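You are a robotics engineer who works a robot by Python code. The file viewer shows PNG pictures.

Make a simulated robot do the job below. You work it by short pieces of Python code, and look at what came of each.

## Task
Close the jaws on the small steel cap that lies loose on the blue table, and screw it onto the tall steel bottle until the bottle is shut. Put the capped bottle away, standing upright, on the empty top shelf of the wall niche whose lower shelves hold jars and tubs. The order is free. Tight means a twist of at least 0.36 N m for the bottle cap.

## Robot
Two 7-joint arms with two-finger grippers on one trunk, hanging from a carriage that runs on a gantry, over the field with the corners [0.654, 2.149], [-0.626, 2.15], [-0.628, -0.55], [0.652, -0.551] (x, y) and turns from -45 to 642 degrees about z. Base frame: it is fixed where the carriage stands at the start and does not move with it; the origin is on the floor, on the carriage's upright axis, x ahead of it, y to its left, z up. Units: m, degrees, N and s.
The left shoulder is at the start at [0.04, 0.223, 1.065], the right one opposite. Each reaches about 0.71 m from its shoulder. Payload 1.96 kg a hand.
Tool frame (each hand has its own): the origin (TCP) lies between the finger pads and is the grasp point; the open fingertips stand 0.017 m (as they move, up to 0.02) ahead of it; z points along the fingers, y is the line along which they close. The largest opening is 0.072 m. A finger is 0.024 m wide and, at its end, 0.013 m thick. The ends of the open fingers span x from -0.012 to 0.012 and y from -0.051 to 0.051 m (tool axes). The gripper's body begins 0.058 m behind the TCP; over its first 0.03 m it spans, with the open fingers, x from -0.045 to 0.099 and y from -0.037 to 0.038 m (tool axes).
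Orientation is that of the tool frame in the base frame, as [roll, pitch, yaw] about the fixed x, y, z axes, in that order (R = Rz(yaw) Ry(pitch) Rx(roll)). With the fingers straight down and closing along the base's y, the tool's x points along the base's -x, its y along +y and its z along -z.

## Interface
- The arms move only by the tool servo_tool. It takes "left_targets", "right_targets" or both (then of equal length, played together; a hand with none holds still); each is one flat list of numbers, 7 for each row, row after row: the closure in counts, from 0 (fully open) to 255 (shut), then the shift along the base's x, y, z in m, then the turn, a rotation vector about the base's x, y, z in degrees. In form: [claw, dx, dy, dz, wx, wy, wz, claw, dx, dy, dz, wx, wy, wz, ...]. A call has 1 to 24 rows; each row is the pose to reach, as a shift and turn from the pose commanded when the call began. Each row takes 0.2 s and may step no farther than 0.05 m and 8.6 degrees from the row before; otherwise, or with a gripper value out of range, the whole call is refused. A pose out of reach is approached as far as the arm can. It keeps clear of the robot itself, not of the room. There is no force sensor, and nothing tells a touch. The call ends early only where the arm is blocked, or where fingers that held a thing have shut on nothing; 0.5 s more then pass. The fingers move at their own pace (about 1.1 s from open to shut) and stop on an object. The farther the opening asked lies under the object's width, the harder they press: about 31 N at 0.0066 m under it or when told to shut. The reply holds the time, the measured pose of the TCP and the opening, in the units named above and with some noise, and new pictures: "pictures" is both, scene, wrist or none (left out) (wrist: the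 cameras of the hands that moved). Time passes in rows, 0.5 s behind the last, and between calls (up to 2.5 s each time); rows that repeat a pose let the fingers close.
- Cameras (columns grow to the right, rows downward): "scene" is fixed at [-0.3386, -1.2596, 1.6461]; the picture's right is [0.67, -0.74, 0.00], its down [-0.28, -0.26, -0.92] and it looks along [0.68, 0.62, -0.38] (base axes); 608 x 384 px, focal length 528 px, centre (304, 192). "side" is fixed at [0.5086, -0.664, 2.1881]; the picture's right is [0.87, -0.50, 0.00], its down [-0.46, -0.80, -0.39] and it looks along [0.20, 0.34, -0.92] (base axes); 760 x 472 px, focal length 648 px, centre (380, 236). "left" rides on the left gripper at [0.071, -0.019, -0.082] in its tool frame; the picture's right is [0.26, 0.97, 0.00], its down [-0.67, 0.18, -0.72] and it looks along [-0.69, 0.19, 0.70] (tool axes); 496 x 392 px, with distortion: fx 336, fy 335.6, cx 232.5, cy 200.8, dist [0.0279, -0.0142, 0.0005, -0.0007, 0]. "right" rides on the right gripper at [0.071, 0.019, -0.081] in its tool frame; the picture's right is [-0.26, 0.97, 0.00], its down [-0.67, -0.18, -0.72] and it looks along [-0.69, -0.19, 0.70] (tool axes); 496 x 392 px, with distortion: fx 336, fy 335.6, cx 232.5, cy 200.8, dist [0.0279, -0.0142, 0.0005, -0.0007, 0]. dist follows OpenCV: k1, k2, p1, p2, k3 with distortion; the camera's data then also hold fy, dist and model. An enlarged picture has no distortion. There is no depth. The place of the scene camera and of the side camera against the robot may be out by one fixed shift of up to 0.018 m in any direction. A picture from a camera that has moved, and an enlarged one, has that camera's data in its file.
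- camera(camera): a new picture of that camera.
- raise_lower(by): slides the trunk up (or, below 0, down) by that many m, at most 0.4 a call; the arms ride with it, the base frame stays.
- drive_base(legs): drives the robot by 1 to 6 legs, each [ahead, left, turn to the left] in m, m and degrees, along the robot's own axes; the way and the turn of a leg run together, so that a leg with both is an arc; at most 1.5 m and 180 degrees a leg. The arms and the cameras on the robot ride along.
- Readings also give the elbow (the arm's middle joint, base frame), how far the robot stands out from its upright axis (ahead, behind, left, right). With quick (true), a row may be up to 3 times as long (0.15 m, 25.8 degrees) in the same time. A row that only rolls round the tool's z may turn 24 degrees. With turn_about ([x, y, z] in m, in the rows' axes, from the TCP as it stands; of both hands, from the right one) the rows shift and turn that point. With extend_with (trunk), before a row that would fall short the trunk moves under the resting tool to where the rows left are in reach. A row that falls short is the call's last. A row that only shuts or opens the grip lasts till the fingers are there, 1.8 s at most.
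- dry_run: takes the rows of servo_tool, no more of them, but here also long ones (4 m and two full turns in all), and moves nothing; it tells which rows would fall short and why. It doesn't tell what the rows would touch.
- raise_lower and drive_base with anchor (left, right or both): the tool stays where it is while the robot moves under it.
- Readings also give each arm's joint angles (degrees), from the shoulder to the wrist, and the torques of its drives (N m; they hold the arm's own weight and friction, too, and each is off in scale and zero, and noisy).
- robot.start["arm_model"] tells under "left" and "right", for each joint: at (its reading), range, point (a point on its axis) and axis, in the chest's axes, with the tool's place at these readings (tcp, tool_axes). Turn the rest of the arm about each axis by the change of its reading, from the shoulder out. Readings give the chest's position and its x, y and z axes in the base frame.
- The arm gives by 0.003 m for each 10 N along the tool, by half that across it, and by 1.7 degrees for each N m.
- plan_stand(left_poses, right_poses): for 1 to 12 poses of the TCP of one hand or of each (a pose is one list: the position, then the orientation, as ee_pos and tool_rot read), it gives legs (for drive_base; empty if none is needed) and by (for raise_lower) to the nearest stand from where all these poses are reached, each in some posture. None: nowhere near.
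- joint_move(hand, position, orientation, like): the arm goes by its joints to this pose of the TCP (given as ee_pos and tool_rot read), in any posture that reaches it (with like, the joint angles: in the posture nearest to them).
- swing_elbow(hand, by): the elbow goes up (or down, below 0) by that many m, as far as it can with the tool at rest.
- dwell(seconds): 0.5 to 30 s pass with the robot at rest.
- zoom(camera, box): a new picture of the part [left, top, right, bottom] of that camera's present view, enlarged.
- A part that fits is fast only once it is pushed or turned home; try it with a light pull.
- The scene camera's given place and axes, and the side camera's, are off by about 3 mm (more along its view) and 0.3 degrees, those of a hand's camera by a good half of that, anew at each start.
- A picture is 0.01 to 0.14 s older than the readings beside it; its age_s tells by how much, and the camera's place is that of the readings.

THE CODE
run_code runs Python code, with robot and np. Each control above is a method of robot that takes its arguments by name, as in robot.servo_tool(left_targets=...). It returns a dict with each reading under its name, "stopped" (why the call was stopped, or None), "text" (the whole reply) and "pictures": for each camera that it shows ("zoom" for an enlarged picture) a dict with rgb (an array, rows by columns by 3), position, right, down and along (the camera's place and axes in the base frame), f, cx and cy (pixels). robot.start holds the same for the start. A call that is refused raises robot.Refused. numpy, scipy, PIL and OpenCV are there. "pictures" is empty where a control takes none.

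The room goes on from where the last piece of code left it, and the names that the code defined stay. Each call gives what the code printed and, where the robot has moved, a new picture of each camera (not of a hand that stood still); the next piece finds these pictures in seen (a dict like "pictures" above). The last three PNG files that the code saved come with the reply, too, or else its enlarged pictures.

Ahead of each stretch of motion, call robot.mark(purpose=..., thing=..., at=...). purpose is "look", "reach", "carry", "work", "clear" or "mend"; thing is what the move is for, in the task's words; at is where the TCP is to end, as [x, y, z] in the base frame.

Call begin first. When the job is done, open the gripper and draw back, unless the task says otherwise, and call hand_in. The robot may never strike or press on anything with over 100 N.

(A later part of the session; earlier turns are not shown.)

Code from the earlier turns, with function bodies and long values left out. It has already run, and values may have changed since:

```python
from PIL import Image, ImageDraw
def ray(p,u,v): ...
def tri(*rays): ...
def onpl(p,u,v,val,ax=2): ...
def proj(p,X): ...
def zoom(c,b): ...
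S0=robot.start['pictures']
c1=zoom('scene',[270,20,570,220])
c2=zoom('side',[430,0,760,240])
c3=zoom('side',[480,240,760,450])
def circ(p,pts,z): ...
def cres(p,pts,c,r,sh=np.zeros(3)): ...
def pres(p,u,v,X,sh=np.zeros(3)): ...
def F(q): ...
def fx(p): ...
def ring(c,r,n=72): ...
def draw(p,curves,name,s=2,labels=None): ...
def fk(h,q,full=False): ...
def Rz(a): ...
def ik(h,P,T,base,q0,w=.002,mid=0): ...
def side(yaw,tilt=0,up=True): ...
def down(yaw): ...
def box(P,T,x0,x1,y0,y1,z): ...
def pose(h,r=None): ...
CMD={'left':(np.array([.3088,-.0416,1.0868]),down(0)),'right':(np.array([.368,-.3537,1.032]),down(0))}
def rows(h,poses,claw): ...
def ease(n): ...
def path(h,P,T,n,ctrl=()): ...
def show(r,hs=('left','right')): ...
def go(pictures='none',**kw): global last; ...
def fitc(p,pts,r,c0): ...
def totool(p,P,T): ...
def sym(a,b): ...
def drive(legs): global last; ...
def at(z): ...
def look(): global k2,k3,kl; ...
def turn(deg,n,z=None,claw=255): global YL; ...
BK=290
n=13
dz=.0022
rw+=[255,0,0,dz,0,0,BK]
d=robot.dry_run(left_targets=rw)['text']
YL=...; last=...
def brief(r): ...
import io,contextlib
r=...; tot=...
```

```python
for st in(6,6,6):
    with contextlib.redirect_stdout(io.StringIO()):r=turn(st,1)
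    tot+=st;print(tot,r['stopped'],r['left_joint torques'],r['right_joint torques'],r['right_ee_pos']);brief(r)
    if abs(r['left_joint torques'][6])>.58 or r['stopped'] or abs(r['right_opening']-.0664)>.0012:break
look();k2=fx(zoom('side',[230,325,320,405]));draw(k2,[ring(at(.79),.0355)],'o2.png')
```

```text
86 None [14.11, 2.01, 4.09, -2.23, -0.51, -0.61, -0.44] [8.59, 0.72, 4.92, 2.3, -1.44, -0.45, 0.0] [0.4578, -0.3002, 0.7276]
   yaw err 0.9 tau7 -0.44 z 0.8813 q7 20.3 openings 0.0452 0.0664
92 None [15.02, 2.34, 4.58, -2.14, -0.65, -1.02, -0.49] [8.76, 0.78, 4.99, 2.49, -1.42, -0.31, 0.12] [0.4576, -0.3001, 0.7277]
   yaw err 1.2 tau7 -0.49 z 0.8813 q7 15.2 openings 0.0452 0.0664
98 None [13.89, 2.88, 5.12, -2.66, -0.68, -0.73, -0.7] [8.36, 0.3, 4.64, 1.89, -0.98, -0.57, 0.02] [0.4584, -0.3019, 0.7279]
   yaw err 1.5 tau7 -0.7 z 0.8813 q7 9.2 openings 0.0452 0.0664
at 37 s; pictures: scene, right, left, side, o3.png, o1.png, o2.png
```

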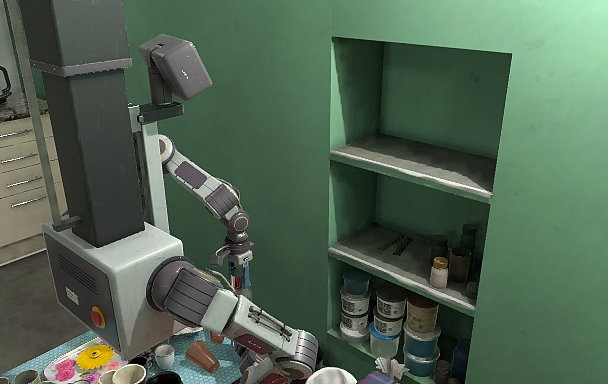

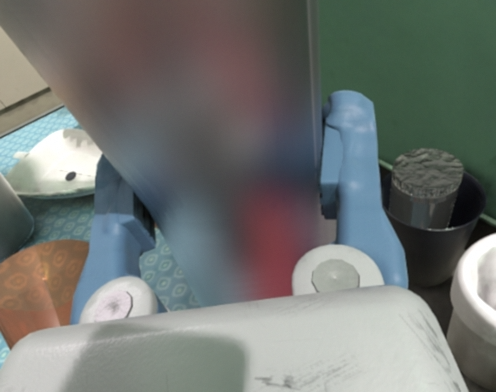

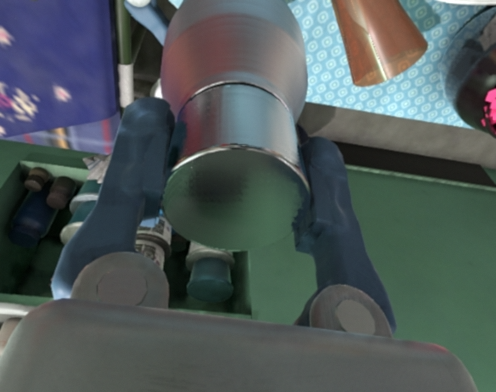

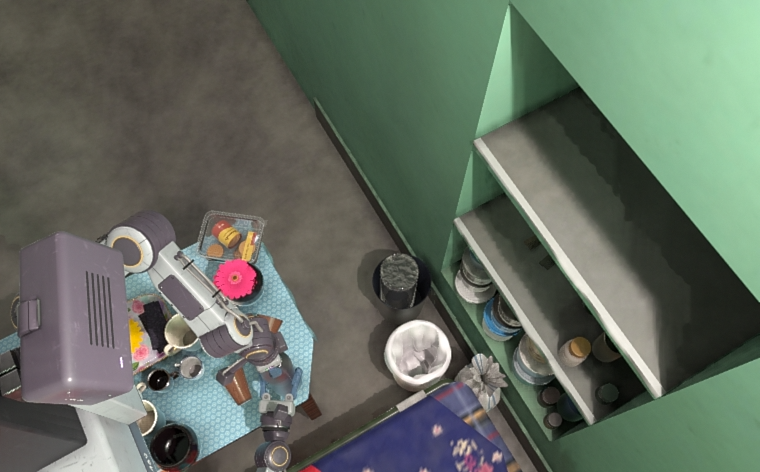

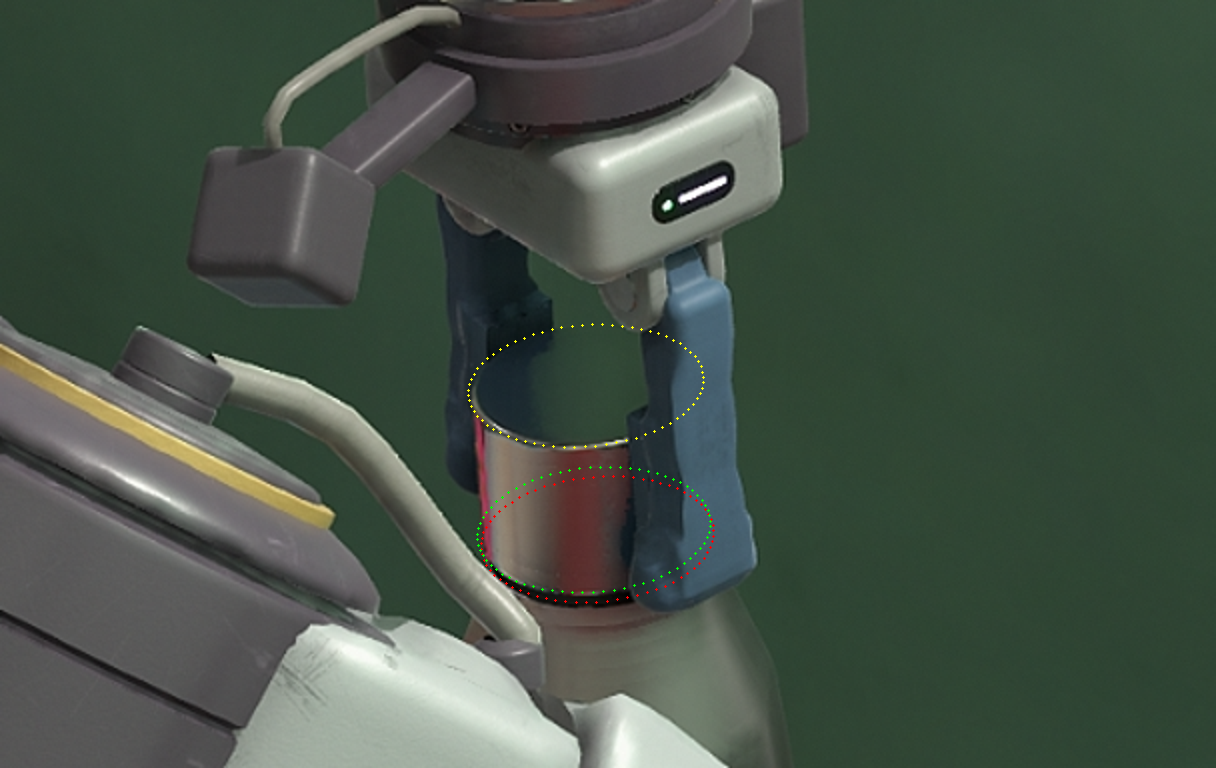

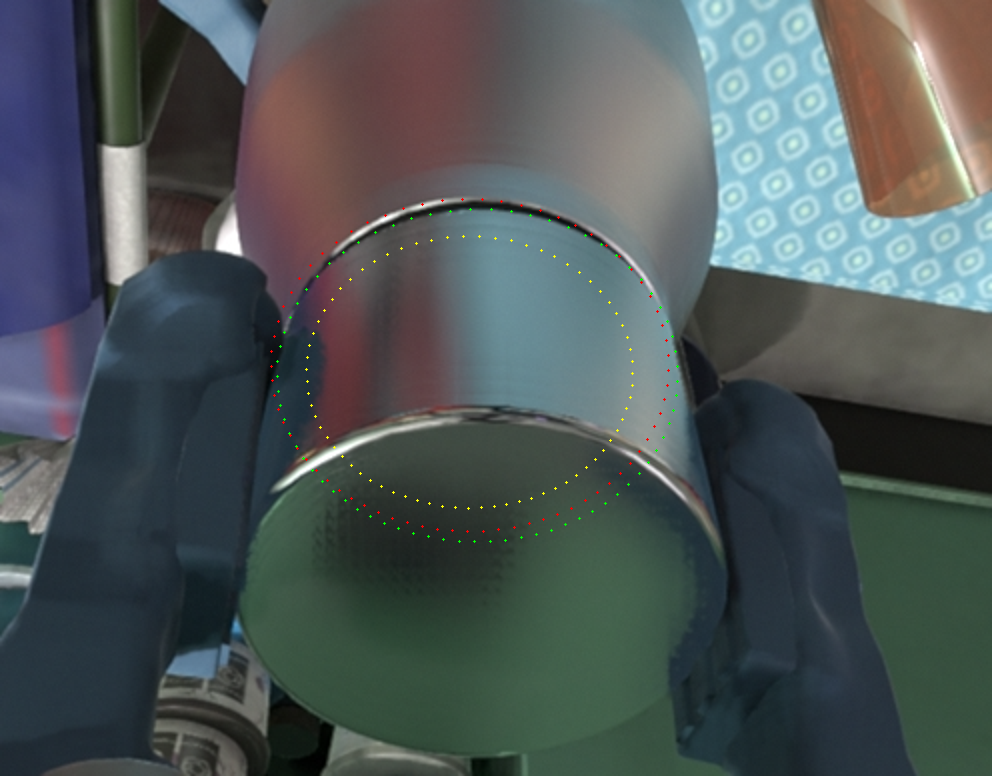

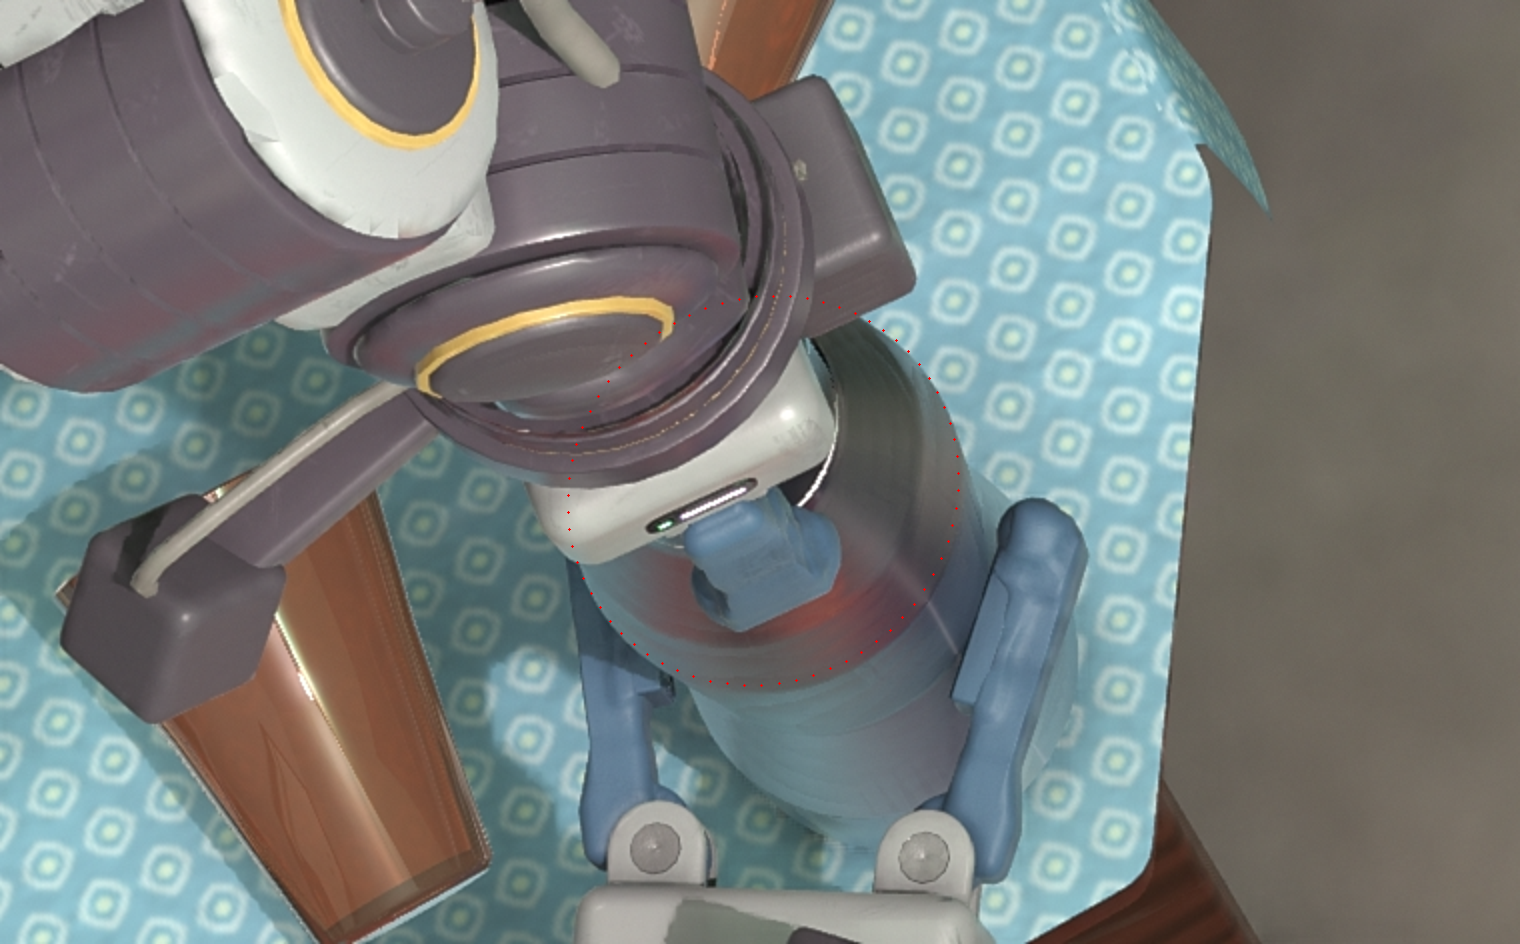

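```python
q0=np.array(last['right_joint angles'])
for yaw,yy in((10,-.2),(20,-.17),(25,-.12)):
    q=q0
    for rel in([.42,yy-.04,-.17],[.58,yy,-.17],[.58,yy,-.21]):
        q,e,el=ik('right',rel,side(yaw),np.zeros(4),q,w=.005,mid=.02);print(yaw,rel,q.round(0),round(e,4),el.round(2))
C1,C2,C3=fx(c1),fx(c2),fx(c3)
for z in(1.07,1.075,1.08):
    print(z,[onpl(C1,u_,v_,z)[:2] for u_,v_ in((140,251),(300,295),(442,331))],[onpl(C2,210,271,z)[:2],onpl(C2,355,470,z)[:2],onpl(C3,547,345,z)[:2]])
print(onpl(C1,227,217,1.075),onpl(C1,450,268,1.075),onpl(C1,481,64,1.005,0))
```

```text
10 [0.42, -0.24000000000000002, -0.17] [ 43.  70.  84. 129. -60.  26.  43.] 0.0002 [ 0.12 -0.46 -0.08]
10 [0.58, -0.2, -0.17] [ 67.  47.  79.  91. -37.  31.  72.] 0.0 [ 0.22 -0.39 -0.08]
10 [0.58, -0.2, -0.21] [ 65.  42.  74.  83. -44.  28.  74.] 0.0 [ 0.23 -0.38 -0.1 ]
20 [0.42, -0.21000000000000002, -0.17] [ 55.  71.  74. 127. -53.  20.  50.] 0.0002 [ 0.13 -0.46 -0.07]
20 [0.58, -0.17, -0.17] [ 71.  45.  74.  89. -34.  21.  77.] 0.0 [ 0.23 -0.39 -0.07]
20 [0.58, -0.17, -0.21] [ 67.  41.  72.  81. -40.  19.  77.] 0.0 [ 0.23 -0.37 -0.09]
25 [0.42, -0.16, -0.17] [ 55.  64.  74. 127. -52.  22.  47.] 0.0002 [ 0.15 -0.44 -0.09]
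25 [0.58, -0.12, -0.17] [ 71.  39.  75.  87. -33.  20.  76.] 0.0 [ 0.24 -0.37 -0.08]
25 [0.58, -0.12, -0.21] [ 67.  35.  72.  79. -38.  17.  77.] 0.0 [ 0.25 -0.35 -0.1 ]
1.07 [array([ 1.0276, -0.1642]), array([ 1.0236, -0.497 ]), array([ 1.0318, -0.7297])] [array([ 1.0251, -0.1642]), array([ 1.0237, -0.4157]), array([ 1.0199, -0.7399])]
1.075 [array([ 1.0156, -0.1738]), array([ 1.0116, -0.5037]), array([ 1.0197, -0.7343])] [array([ 1.0228, -0.1664]), array([ 1.0214, -0.4168]), array([ 1.0176, -0.7396])]
1.08 [array([ 1.0036, -0.1834]), array([ 0.9997, -0.5104]), array([ 1.0077, -0.7389])] [array([ 1.0205, -0.1687]), array([ 1.0191, -0.4179]), array([ 1.0153, -0.7392])]
[ 1.3008 -0.1648  1.075 ] [ 1.2982 -0.6248  1.075 ] [ 1.005  -0.7394  1.4552]
at 37 s; pictures: none, as the robot has not moved
```

```python
park=np.array([.40,-.12,1.02])
P0,T0=CMD['left']
pl=[(P0,T0)]+path('left',park,down(0),8,ctrl=[P0+[0,0,.09],P0+[0,0,.13]])
d=robot.dry_run(left_targets=rows('left',pl,0))['text'];print(d)
if d.startswith('every'):
    robot.mark(purpose='clear',thing='small steel cap',at=park.tolist())
    r=go(left=(pl,0));show(r,['right'])
    before=robot.camera(camera='right')['pictures']['right'];Pr0,Tr0=pose('right');tau0=r['right_joint torques']
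    s1=fx(zoom('scene',[205,255,275,300]));s2=fx(zoom('side',[230,325,320,405]))
    robot.mark(purpose='carry',thing='capped bottle',at=[1.12,-.46,1.183])
    P0,T0=CMD['right']
    r=go(right=([(P0+[0,0,.008],T0),(P0+[0,0,.025],T0)],255),pictures='wrist')
    s3=fx(zoom('side',[230,325,320,405]))
    draw(s1,[ring([.4583,-.2998,.8915],.0226)],'o1.png')
    Image.fromarray(np.hstack([s2['rgb'],s3['rgb']])).save('o2.png')
    Image.fromarray(np.hstack([before['rgb'],r['pictures']['right']['rgb']])).save('o3.png')
```

```text
every row is in reach
t 41.3 stopped None chest [0.1206, -0.2982, 1.0646] [0.1221, -0.2972, 0.1]
left [0.3997, -0.118, 1.0184] [179.8, 0.3, -180.0] open 0.0715 q [158.2, 36.4, 58.2, 128.0, 68.2, -49.0, -4.5] tau [10.4, -1.46, 3.38, -5.62, 0.04, -0.02, -0.02] elb [0.2559, 0.0578, 1.2645]
t 41.3 stopped None chest [0.1206, -0.2982, 1.0646] [0.1221, -0.2972, 0.1]
right [0.4585, -0.3008, 0.728] [-115.6, -89.8, -4.3] open 0.0652 q [47.7, 30.7, 55.4, 88.9, -54.6, -7.6, 55.4] tau [7.13, 0.62, 4.07, 2.23, -1.39, -0.46, -0.19] elb [0.3261, -0.6374, 0.8939]
t 42.3 stopped None chest [0.1205, -0.298, 1.0646] [0.1221, -0.2971, 0.1]
right [0.4575, -0.3005, 0.7507] [-84.2, -89.9, -36.0] open 0.0652 q [51.6, 33.2, 54.4, 96.1, -53.4, -4.7, 53.4] tau [9.34, 1.05, 5.62, 3.88, -2.06, -0.89, -0.1] elb [0.3328, -0.644, 0.9113]
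at 42 s; pictures: scene, right, left, side, o1.png, o2.png, o3.png
```

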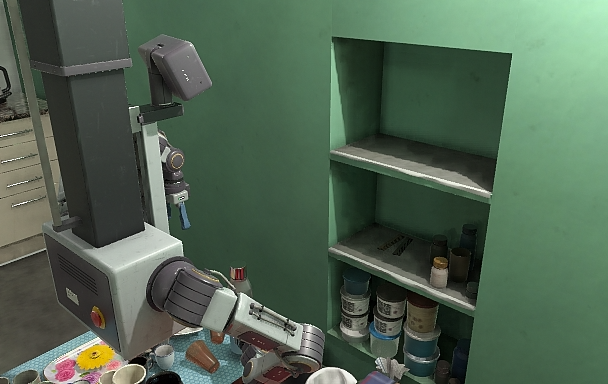

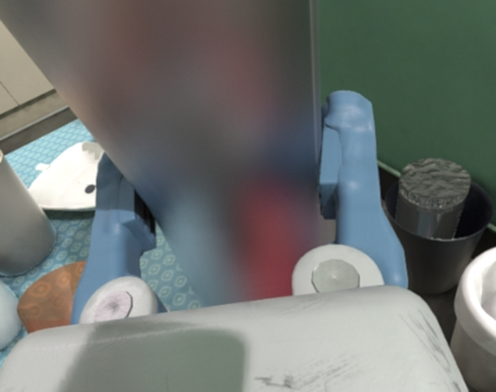

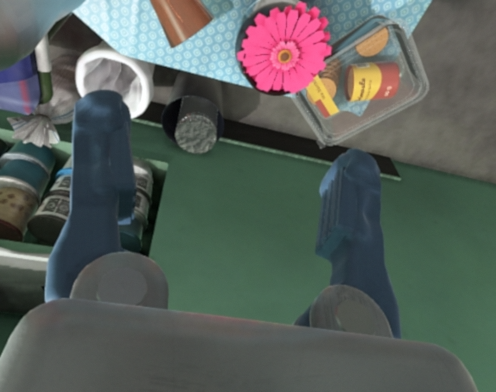

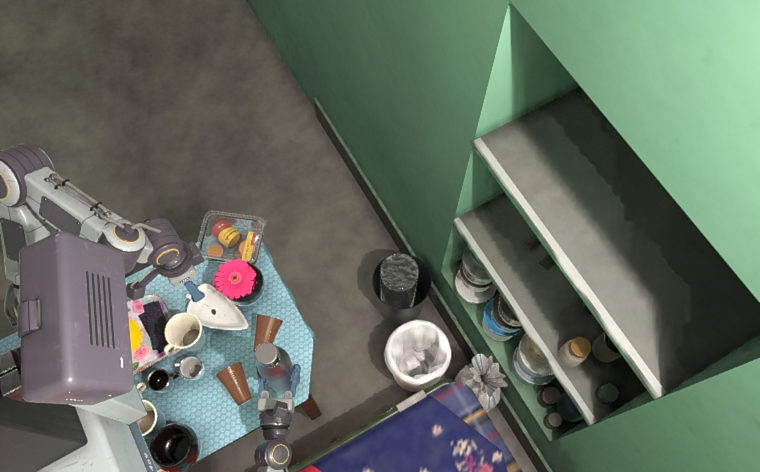

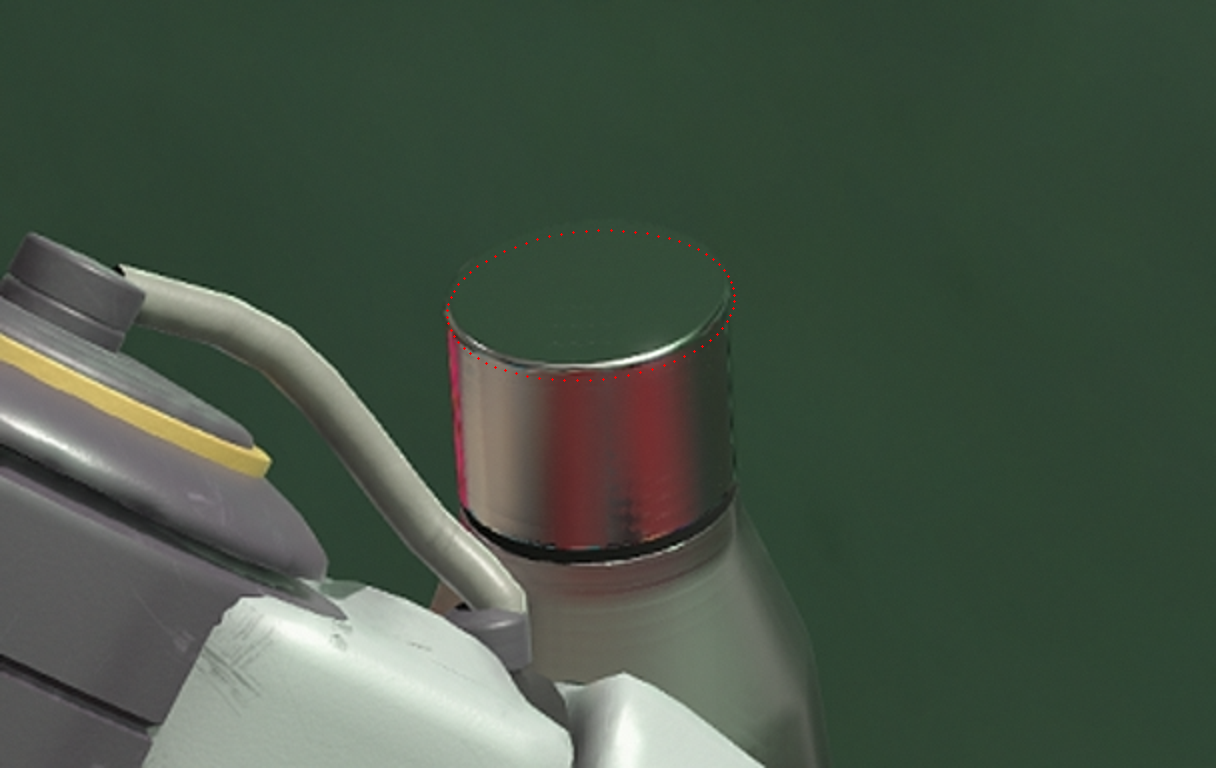

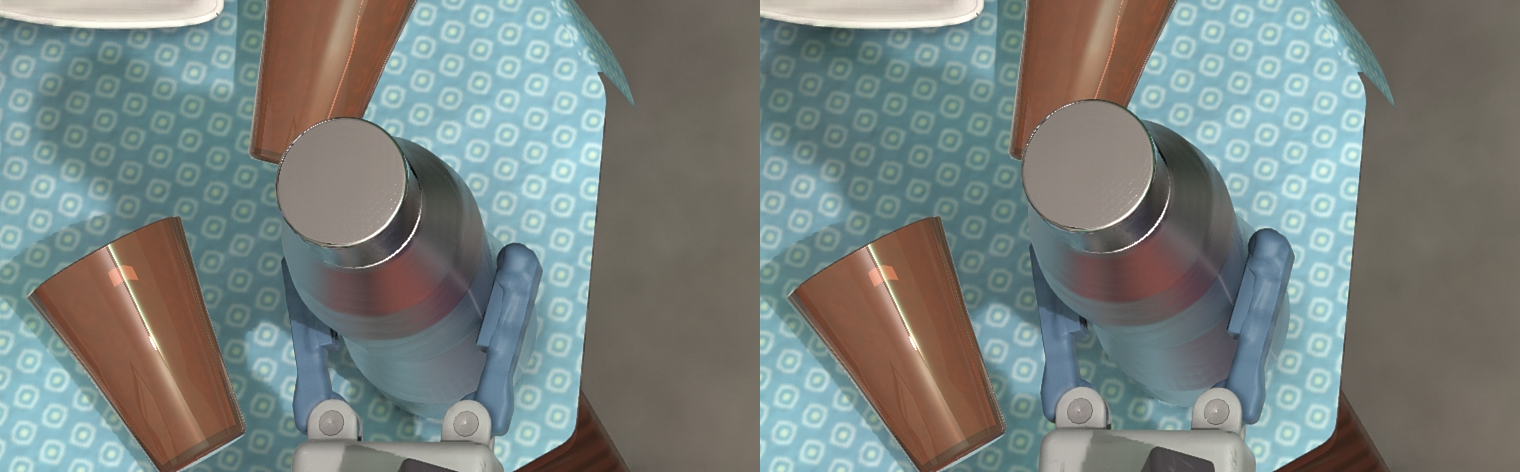

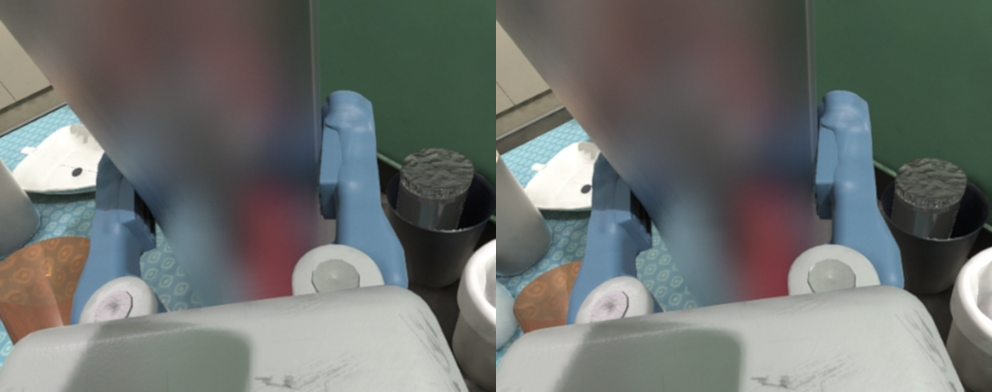

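```python
P0,T0=CMD['right']
tg=np.array([.545,-.49,.90])
pr=path('right',tg,side(15),10,ctrl=[P0+[0,0,.11]])
d=robot.dry_run(right_targets=rows('right',pr,255))['text'];print(d)
if d.startswith('every'):
    robot.mark(purpose='carry',thing='capped bottle',at=[1.12,-.45,1.183])
    r=go(right=(pr,255))
    if not r['stopped'] and r['right_opening']>.0635:
        r=robot.raise_lower(by=.32);last=r;show(r)
        for h in CMD:CMD[h]=(CMD[h][0]+[0,0,.32],CMD[h][1])
        print(r['stands out'])
def bott(P):return [ring(P+[0,0,.1655],.0226),ring(P+[0,0,.063],.0355),ring(P+[0,0,-.085],.036),ring(P+[0,0,-.111],.028)]
def lookb():
    global v1,v2
    P,T=pose('right');out=[]
    for c,n in(('scene','o1.png'),('side','o2.png')):
        uv=proj(fx(S0[c]),P+[0,0,.02])[0];w,h=(110,70) if c=='scene' else(110,68)
        v=fx(zoom(c,[uv[0]-w,uv[1]-h,uv[0]+w,uv[1]+h]));draw(v,bott(P),n);out.append(v)
    v1,v2=out
lookb()
```

```text
every row is in reach
t 44.8 stopped None chest [0.1205, -0.298, 1.0651] [0.1221, -0.2972, 0.1]
right [0.5448, -0.4897, 0.9017] [-96.5, -89.8, -68.2] open 0.0652 q [63.1, 62.3, 62.5, 128.5, -66.4, 29.8, 42.3] tau [8.39, 2.58, 6.27, 3.11, -1.56, -0.98, -0.16] elb [0.2832, -0.7385, 0.9884]
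t 49.3 stopped None chest [0.1201, -0.2979, 1.385] [0.1221, -0.2972, 0.1]
left [0.3989, -0.1184, 1.3392] [179.8, 0.3, -180.0] open 0.0715 q [157.7, 36.6, 58.6, 128.0, 68.5, -48.7, -4.4] tau [10.41, -2.16, 3.55, -6.31, 0.04, -0.13, -0.03] elb [0.2559, 0.0618, 1.584]
right [0.5448, -0.4883, 1.2198] [-143.0, -89.9, -21.9] open 0.0652 q [61.9, 62.3, 63.8, 128.6, -66.0, 29.7, 41.9] tau [9.05, 2.76, 6.32, 3.77, -1.44, -0.95, -0.11] elb [0.2774, -0.7413, 1.3083]
[0.452, 0.094, 0.429, 0.509]
at 49 s; pictures: scene, right, left, side, o1.png, o2.png
```

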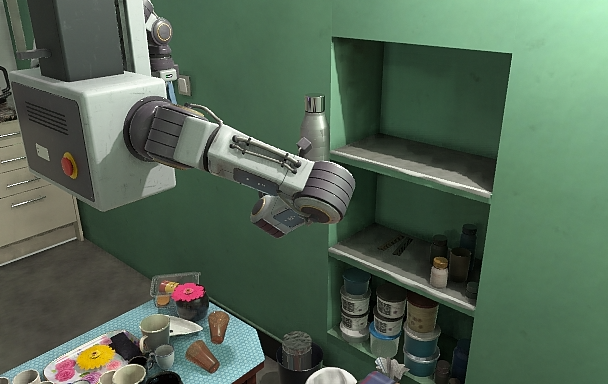

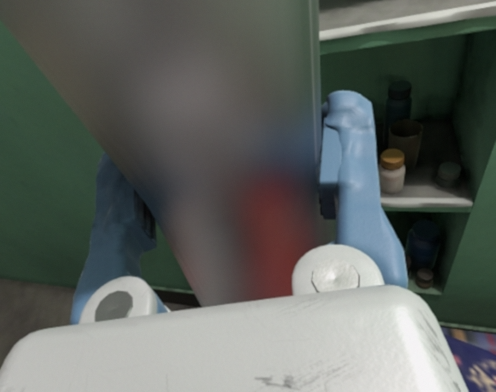

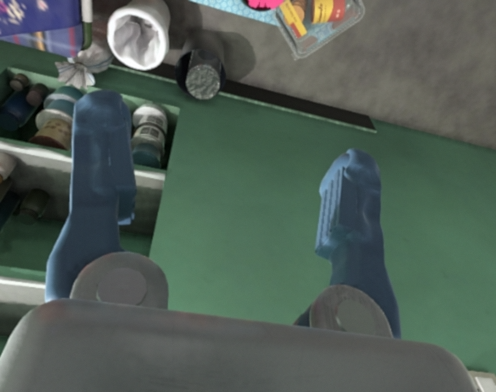

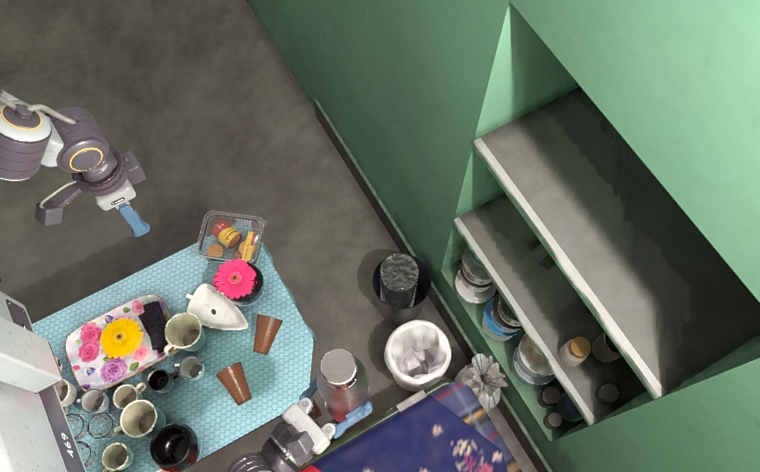

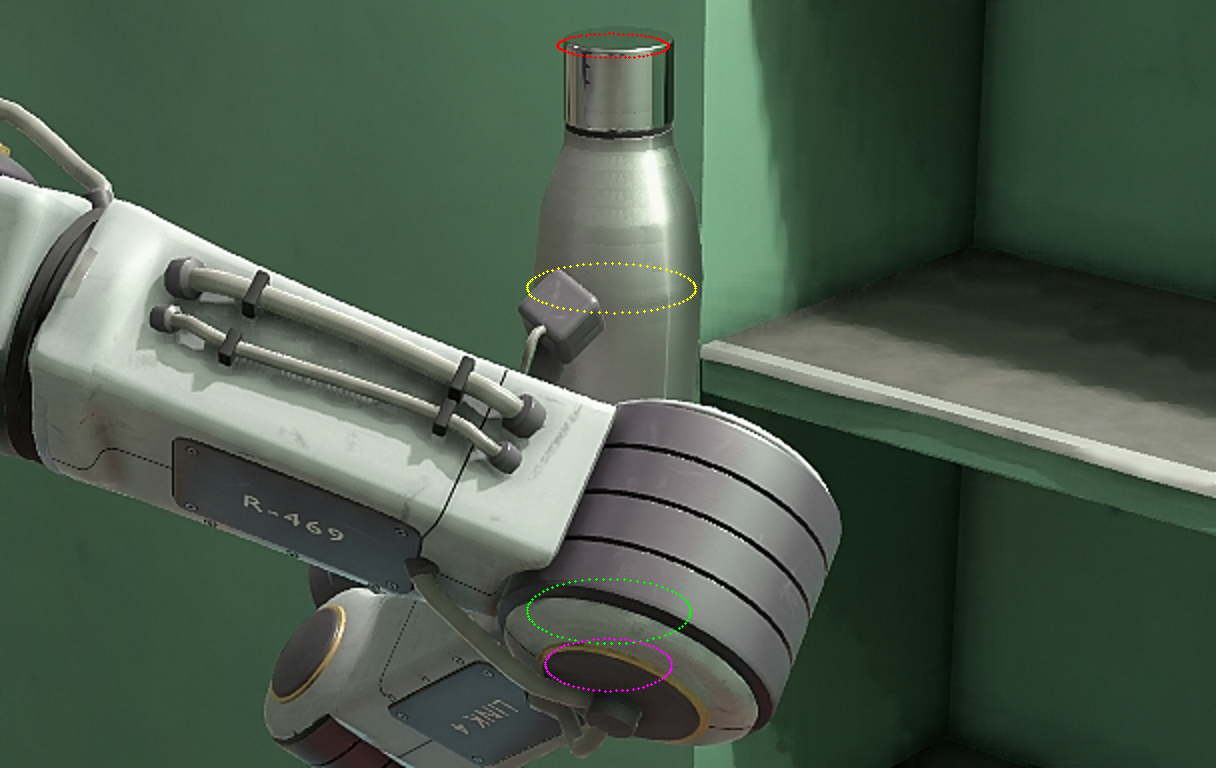

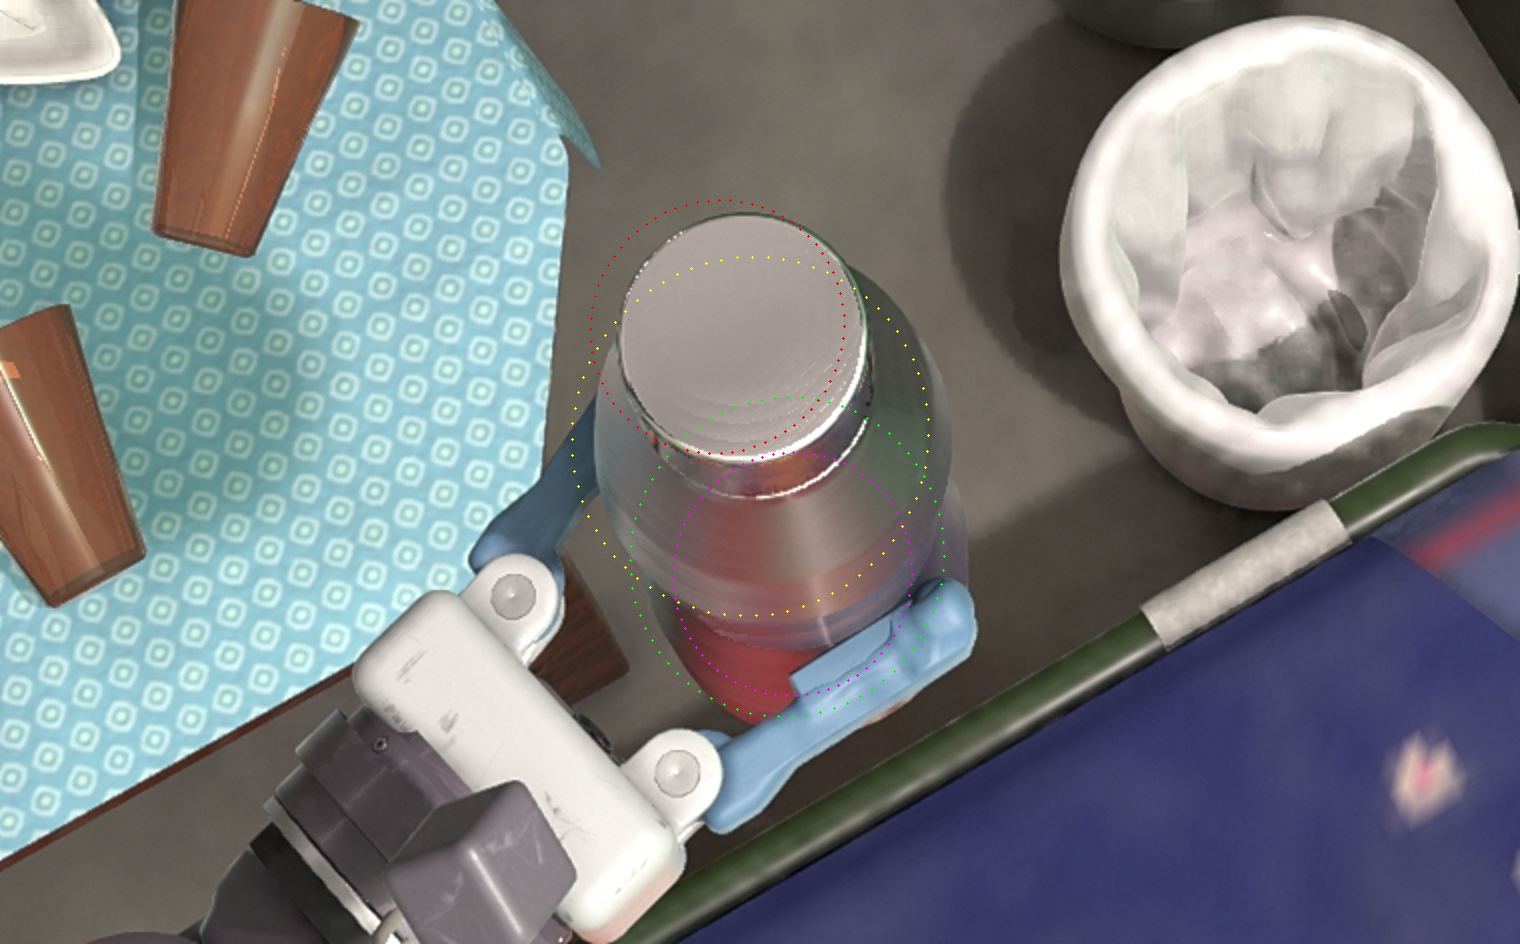

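```python
robot.mark(purpose='carry',thing='capped bottle',at=[1.12,-.44,1.183])
r=drive([[.41,.04,0]]);print(r['stands out'])
lookb()
P,T=pose('right')
ys=np.linspace(-.74,-.165,60)
edge=[np.stack([0*ys+1.024,ys,0*ys+1.072],1),np.stack([0*ys+1.30,ys,0*ys+1.072],1),np.stack([np.linspace(1.024,1.3,60),0*ys-.738,0*ys+1.072],1)]
rc1=robot.camera(camera='right')['pictures']['right'];draw(rc1,edge,'o3.png')
rc0=seen['right']
```

```text
t 52.0 stopped None chest [0.5329, -0.2574, 1.3844] [0.5305, -0.2576, 0.1]
left [0.8102, -0.0763, 1.3392] [179.8, 0.3, -180.0] open 0.0715 q [157.8, 36.5, 58.6, 128.0, 68.5, -48.8, -4.5] tau [10.25, -1.77, 3.55, -5.95, -0.03, -0.01, 0.0] elb [0.6689, 0.1008, 1.5883]
right [0.9564, -0.4494, 1.221] [-126.8, -89.7, -38.1] open 0.0652 q [62.0, 62.5, 63.9, 128.6, -65.8, 29.7, 42.1] tau [8.63, 2.78, 6.28, 3.49, -1.42, -0.95, -0.09] elb [0.6957, -0.6974, 1.3071]
[0.452, 0.094, 0.428, 0.509]
at 52 s; pictures: scene, right, left, side, o1.png, o2.png, o3.png
```

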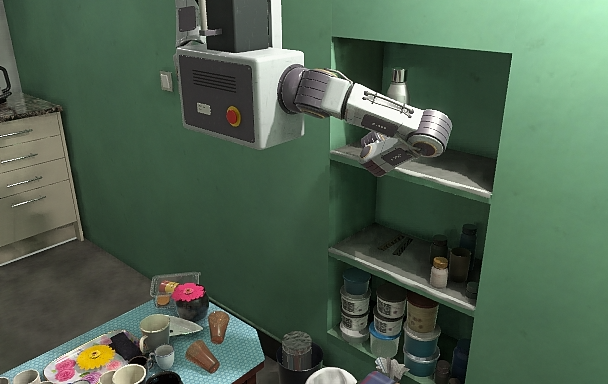

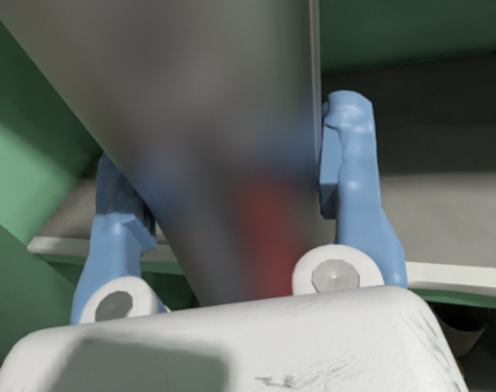

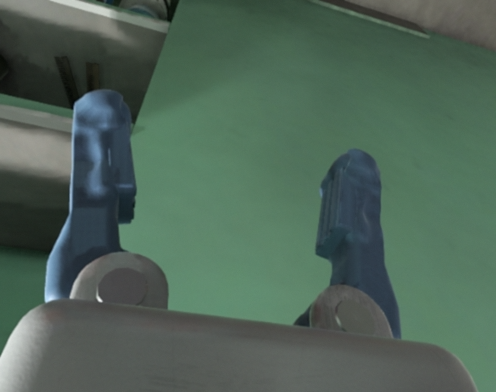

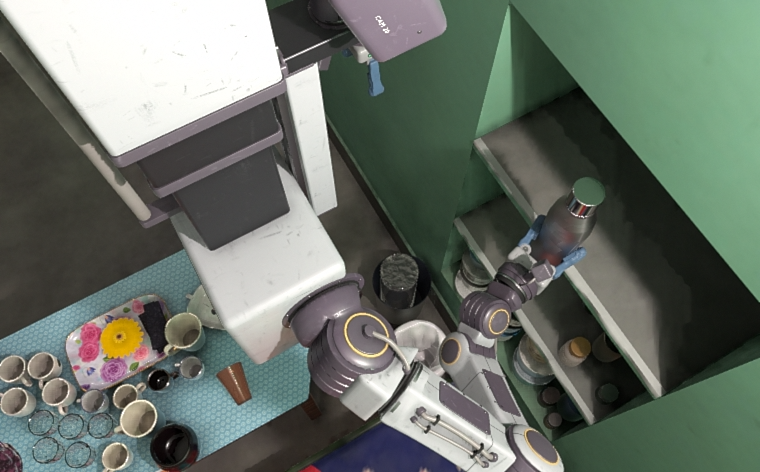

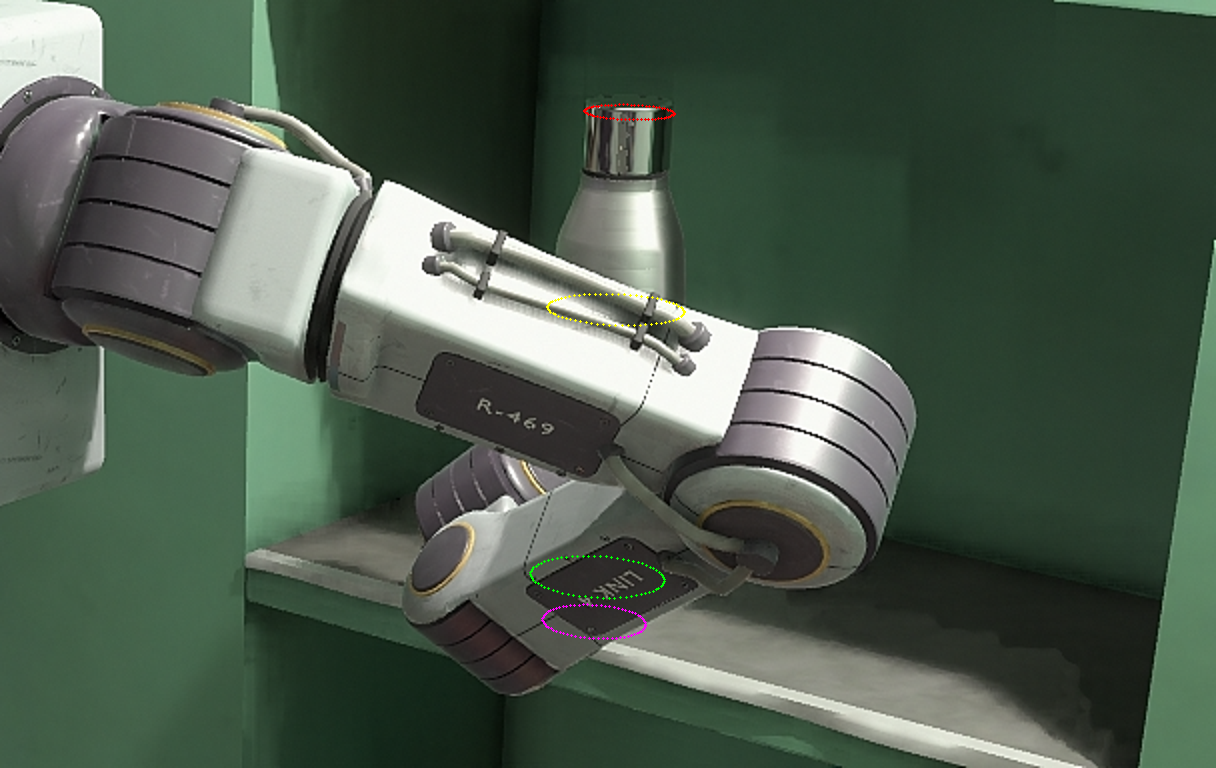

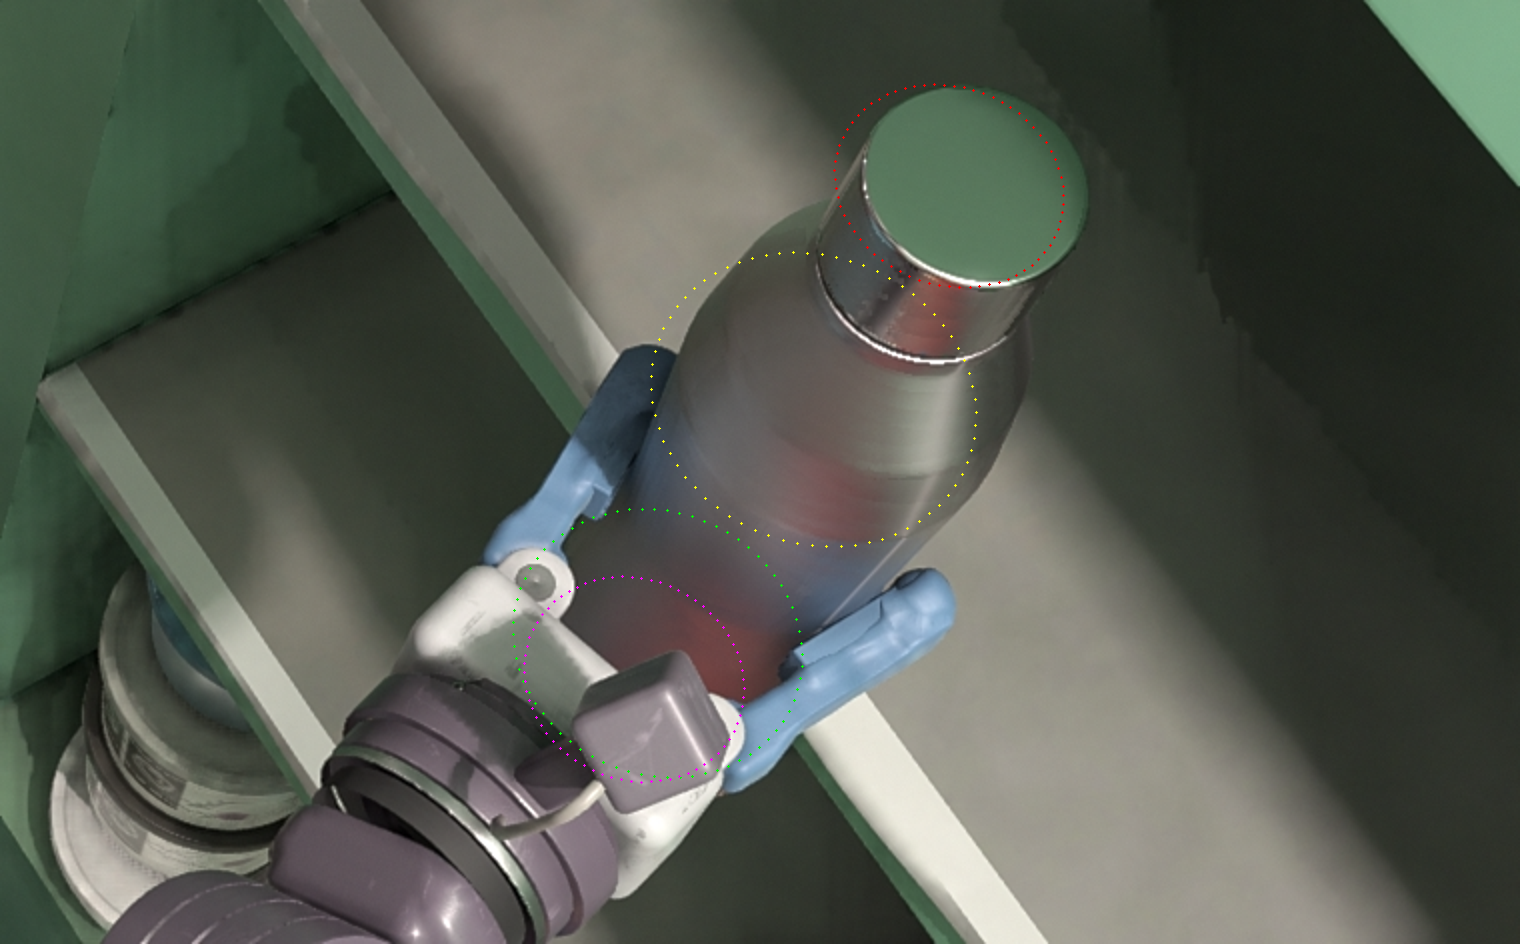

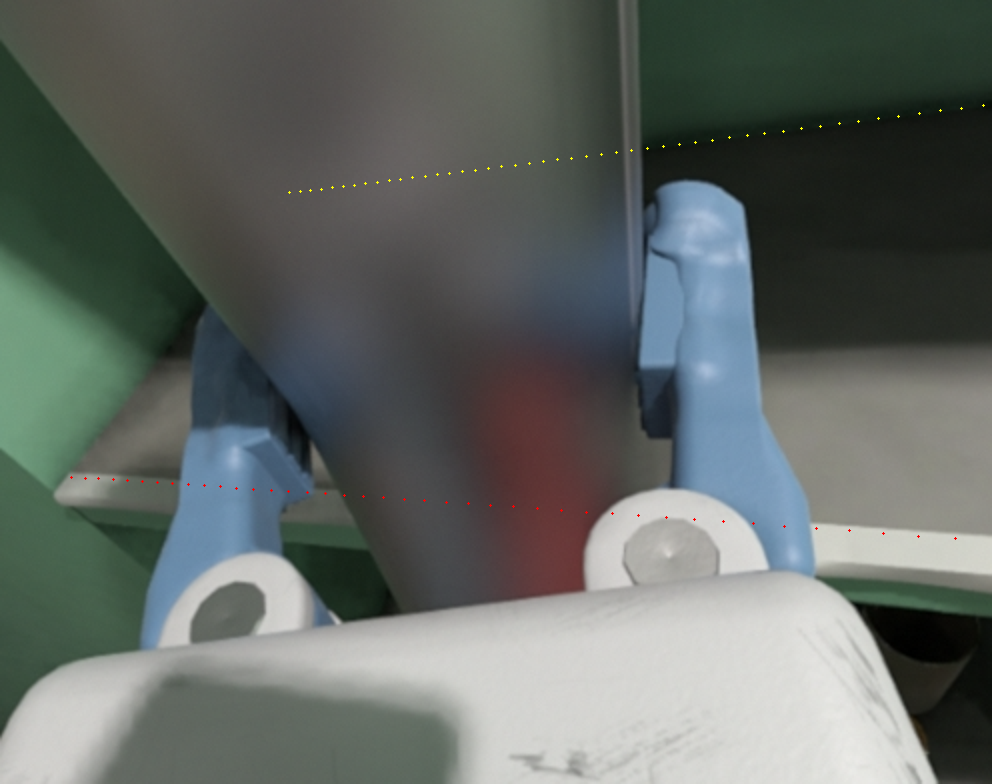

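```python
tg=np.array([1.125,-.425,1.192])
pr=path('right',tg,side(15),8,ctrl=[[1.08,-.431,1.221],[1.125,-.425,1.221]])
d=robot.dry_run(right_targets=rows('right',pr+[(tg-[0,0,.025],side(15))],255))['text'];print(d)
if d.startswith('every'):
    robot.mark(purpose='carry',thing='capped bottle',at=[1.125,-.425,1.181])
    r=go(right=(pr,255),pictures='wrist');lookb()
```

```text
every row is in reach
t 54.2 stopped None chest [0.5332, -0.2573, 1.3844] [0.531, -0.2575, 0.1]
right [1.1258, -0.4227, 1.1914] [-105.2, -90.0, -59.7] open 0.0652 q [70.2, 39.1, 70.6, 81.6, -39.1, 26.4, 78.1] tau [13.94, 0.91, 7.63, 0.58, -2.18, -0.22, -0.12] elb [0.7748, -0.6226, 1.3012]
at 54 s; pictures: scene, right, side, o1.png, o2.png
```

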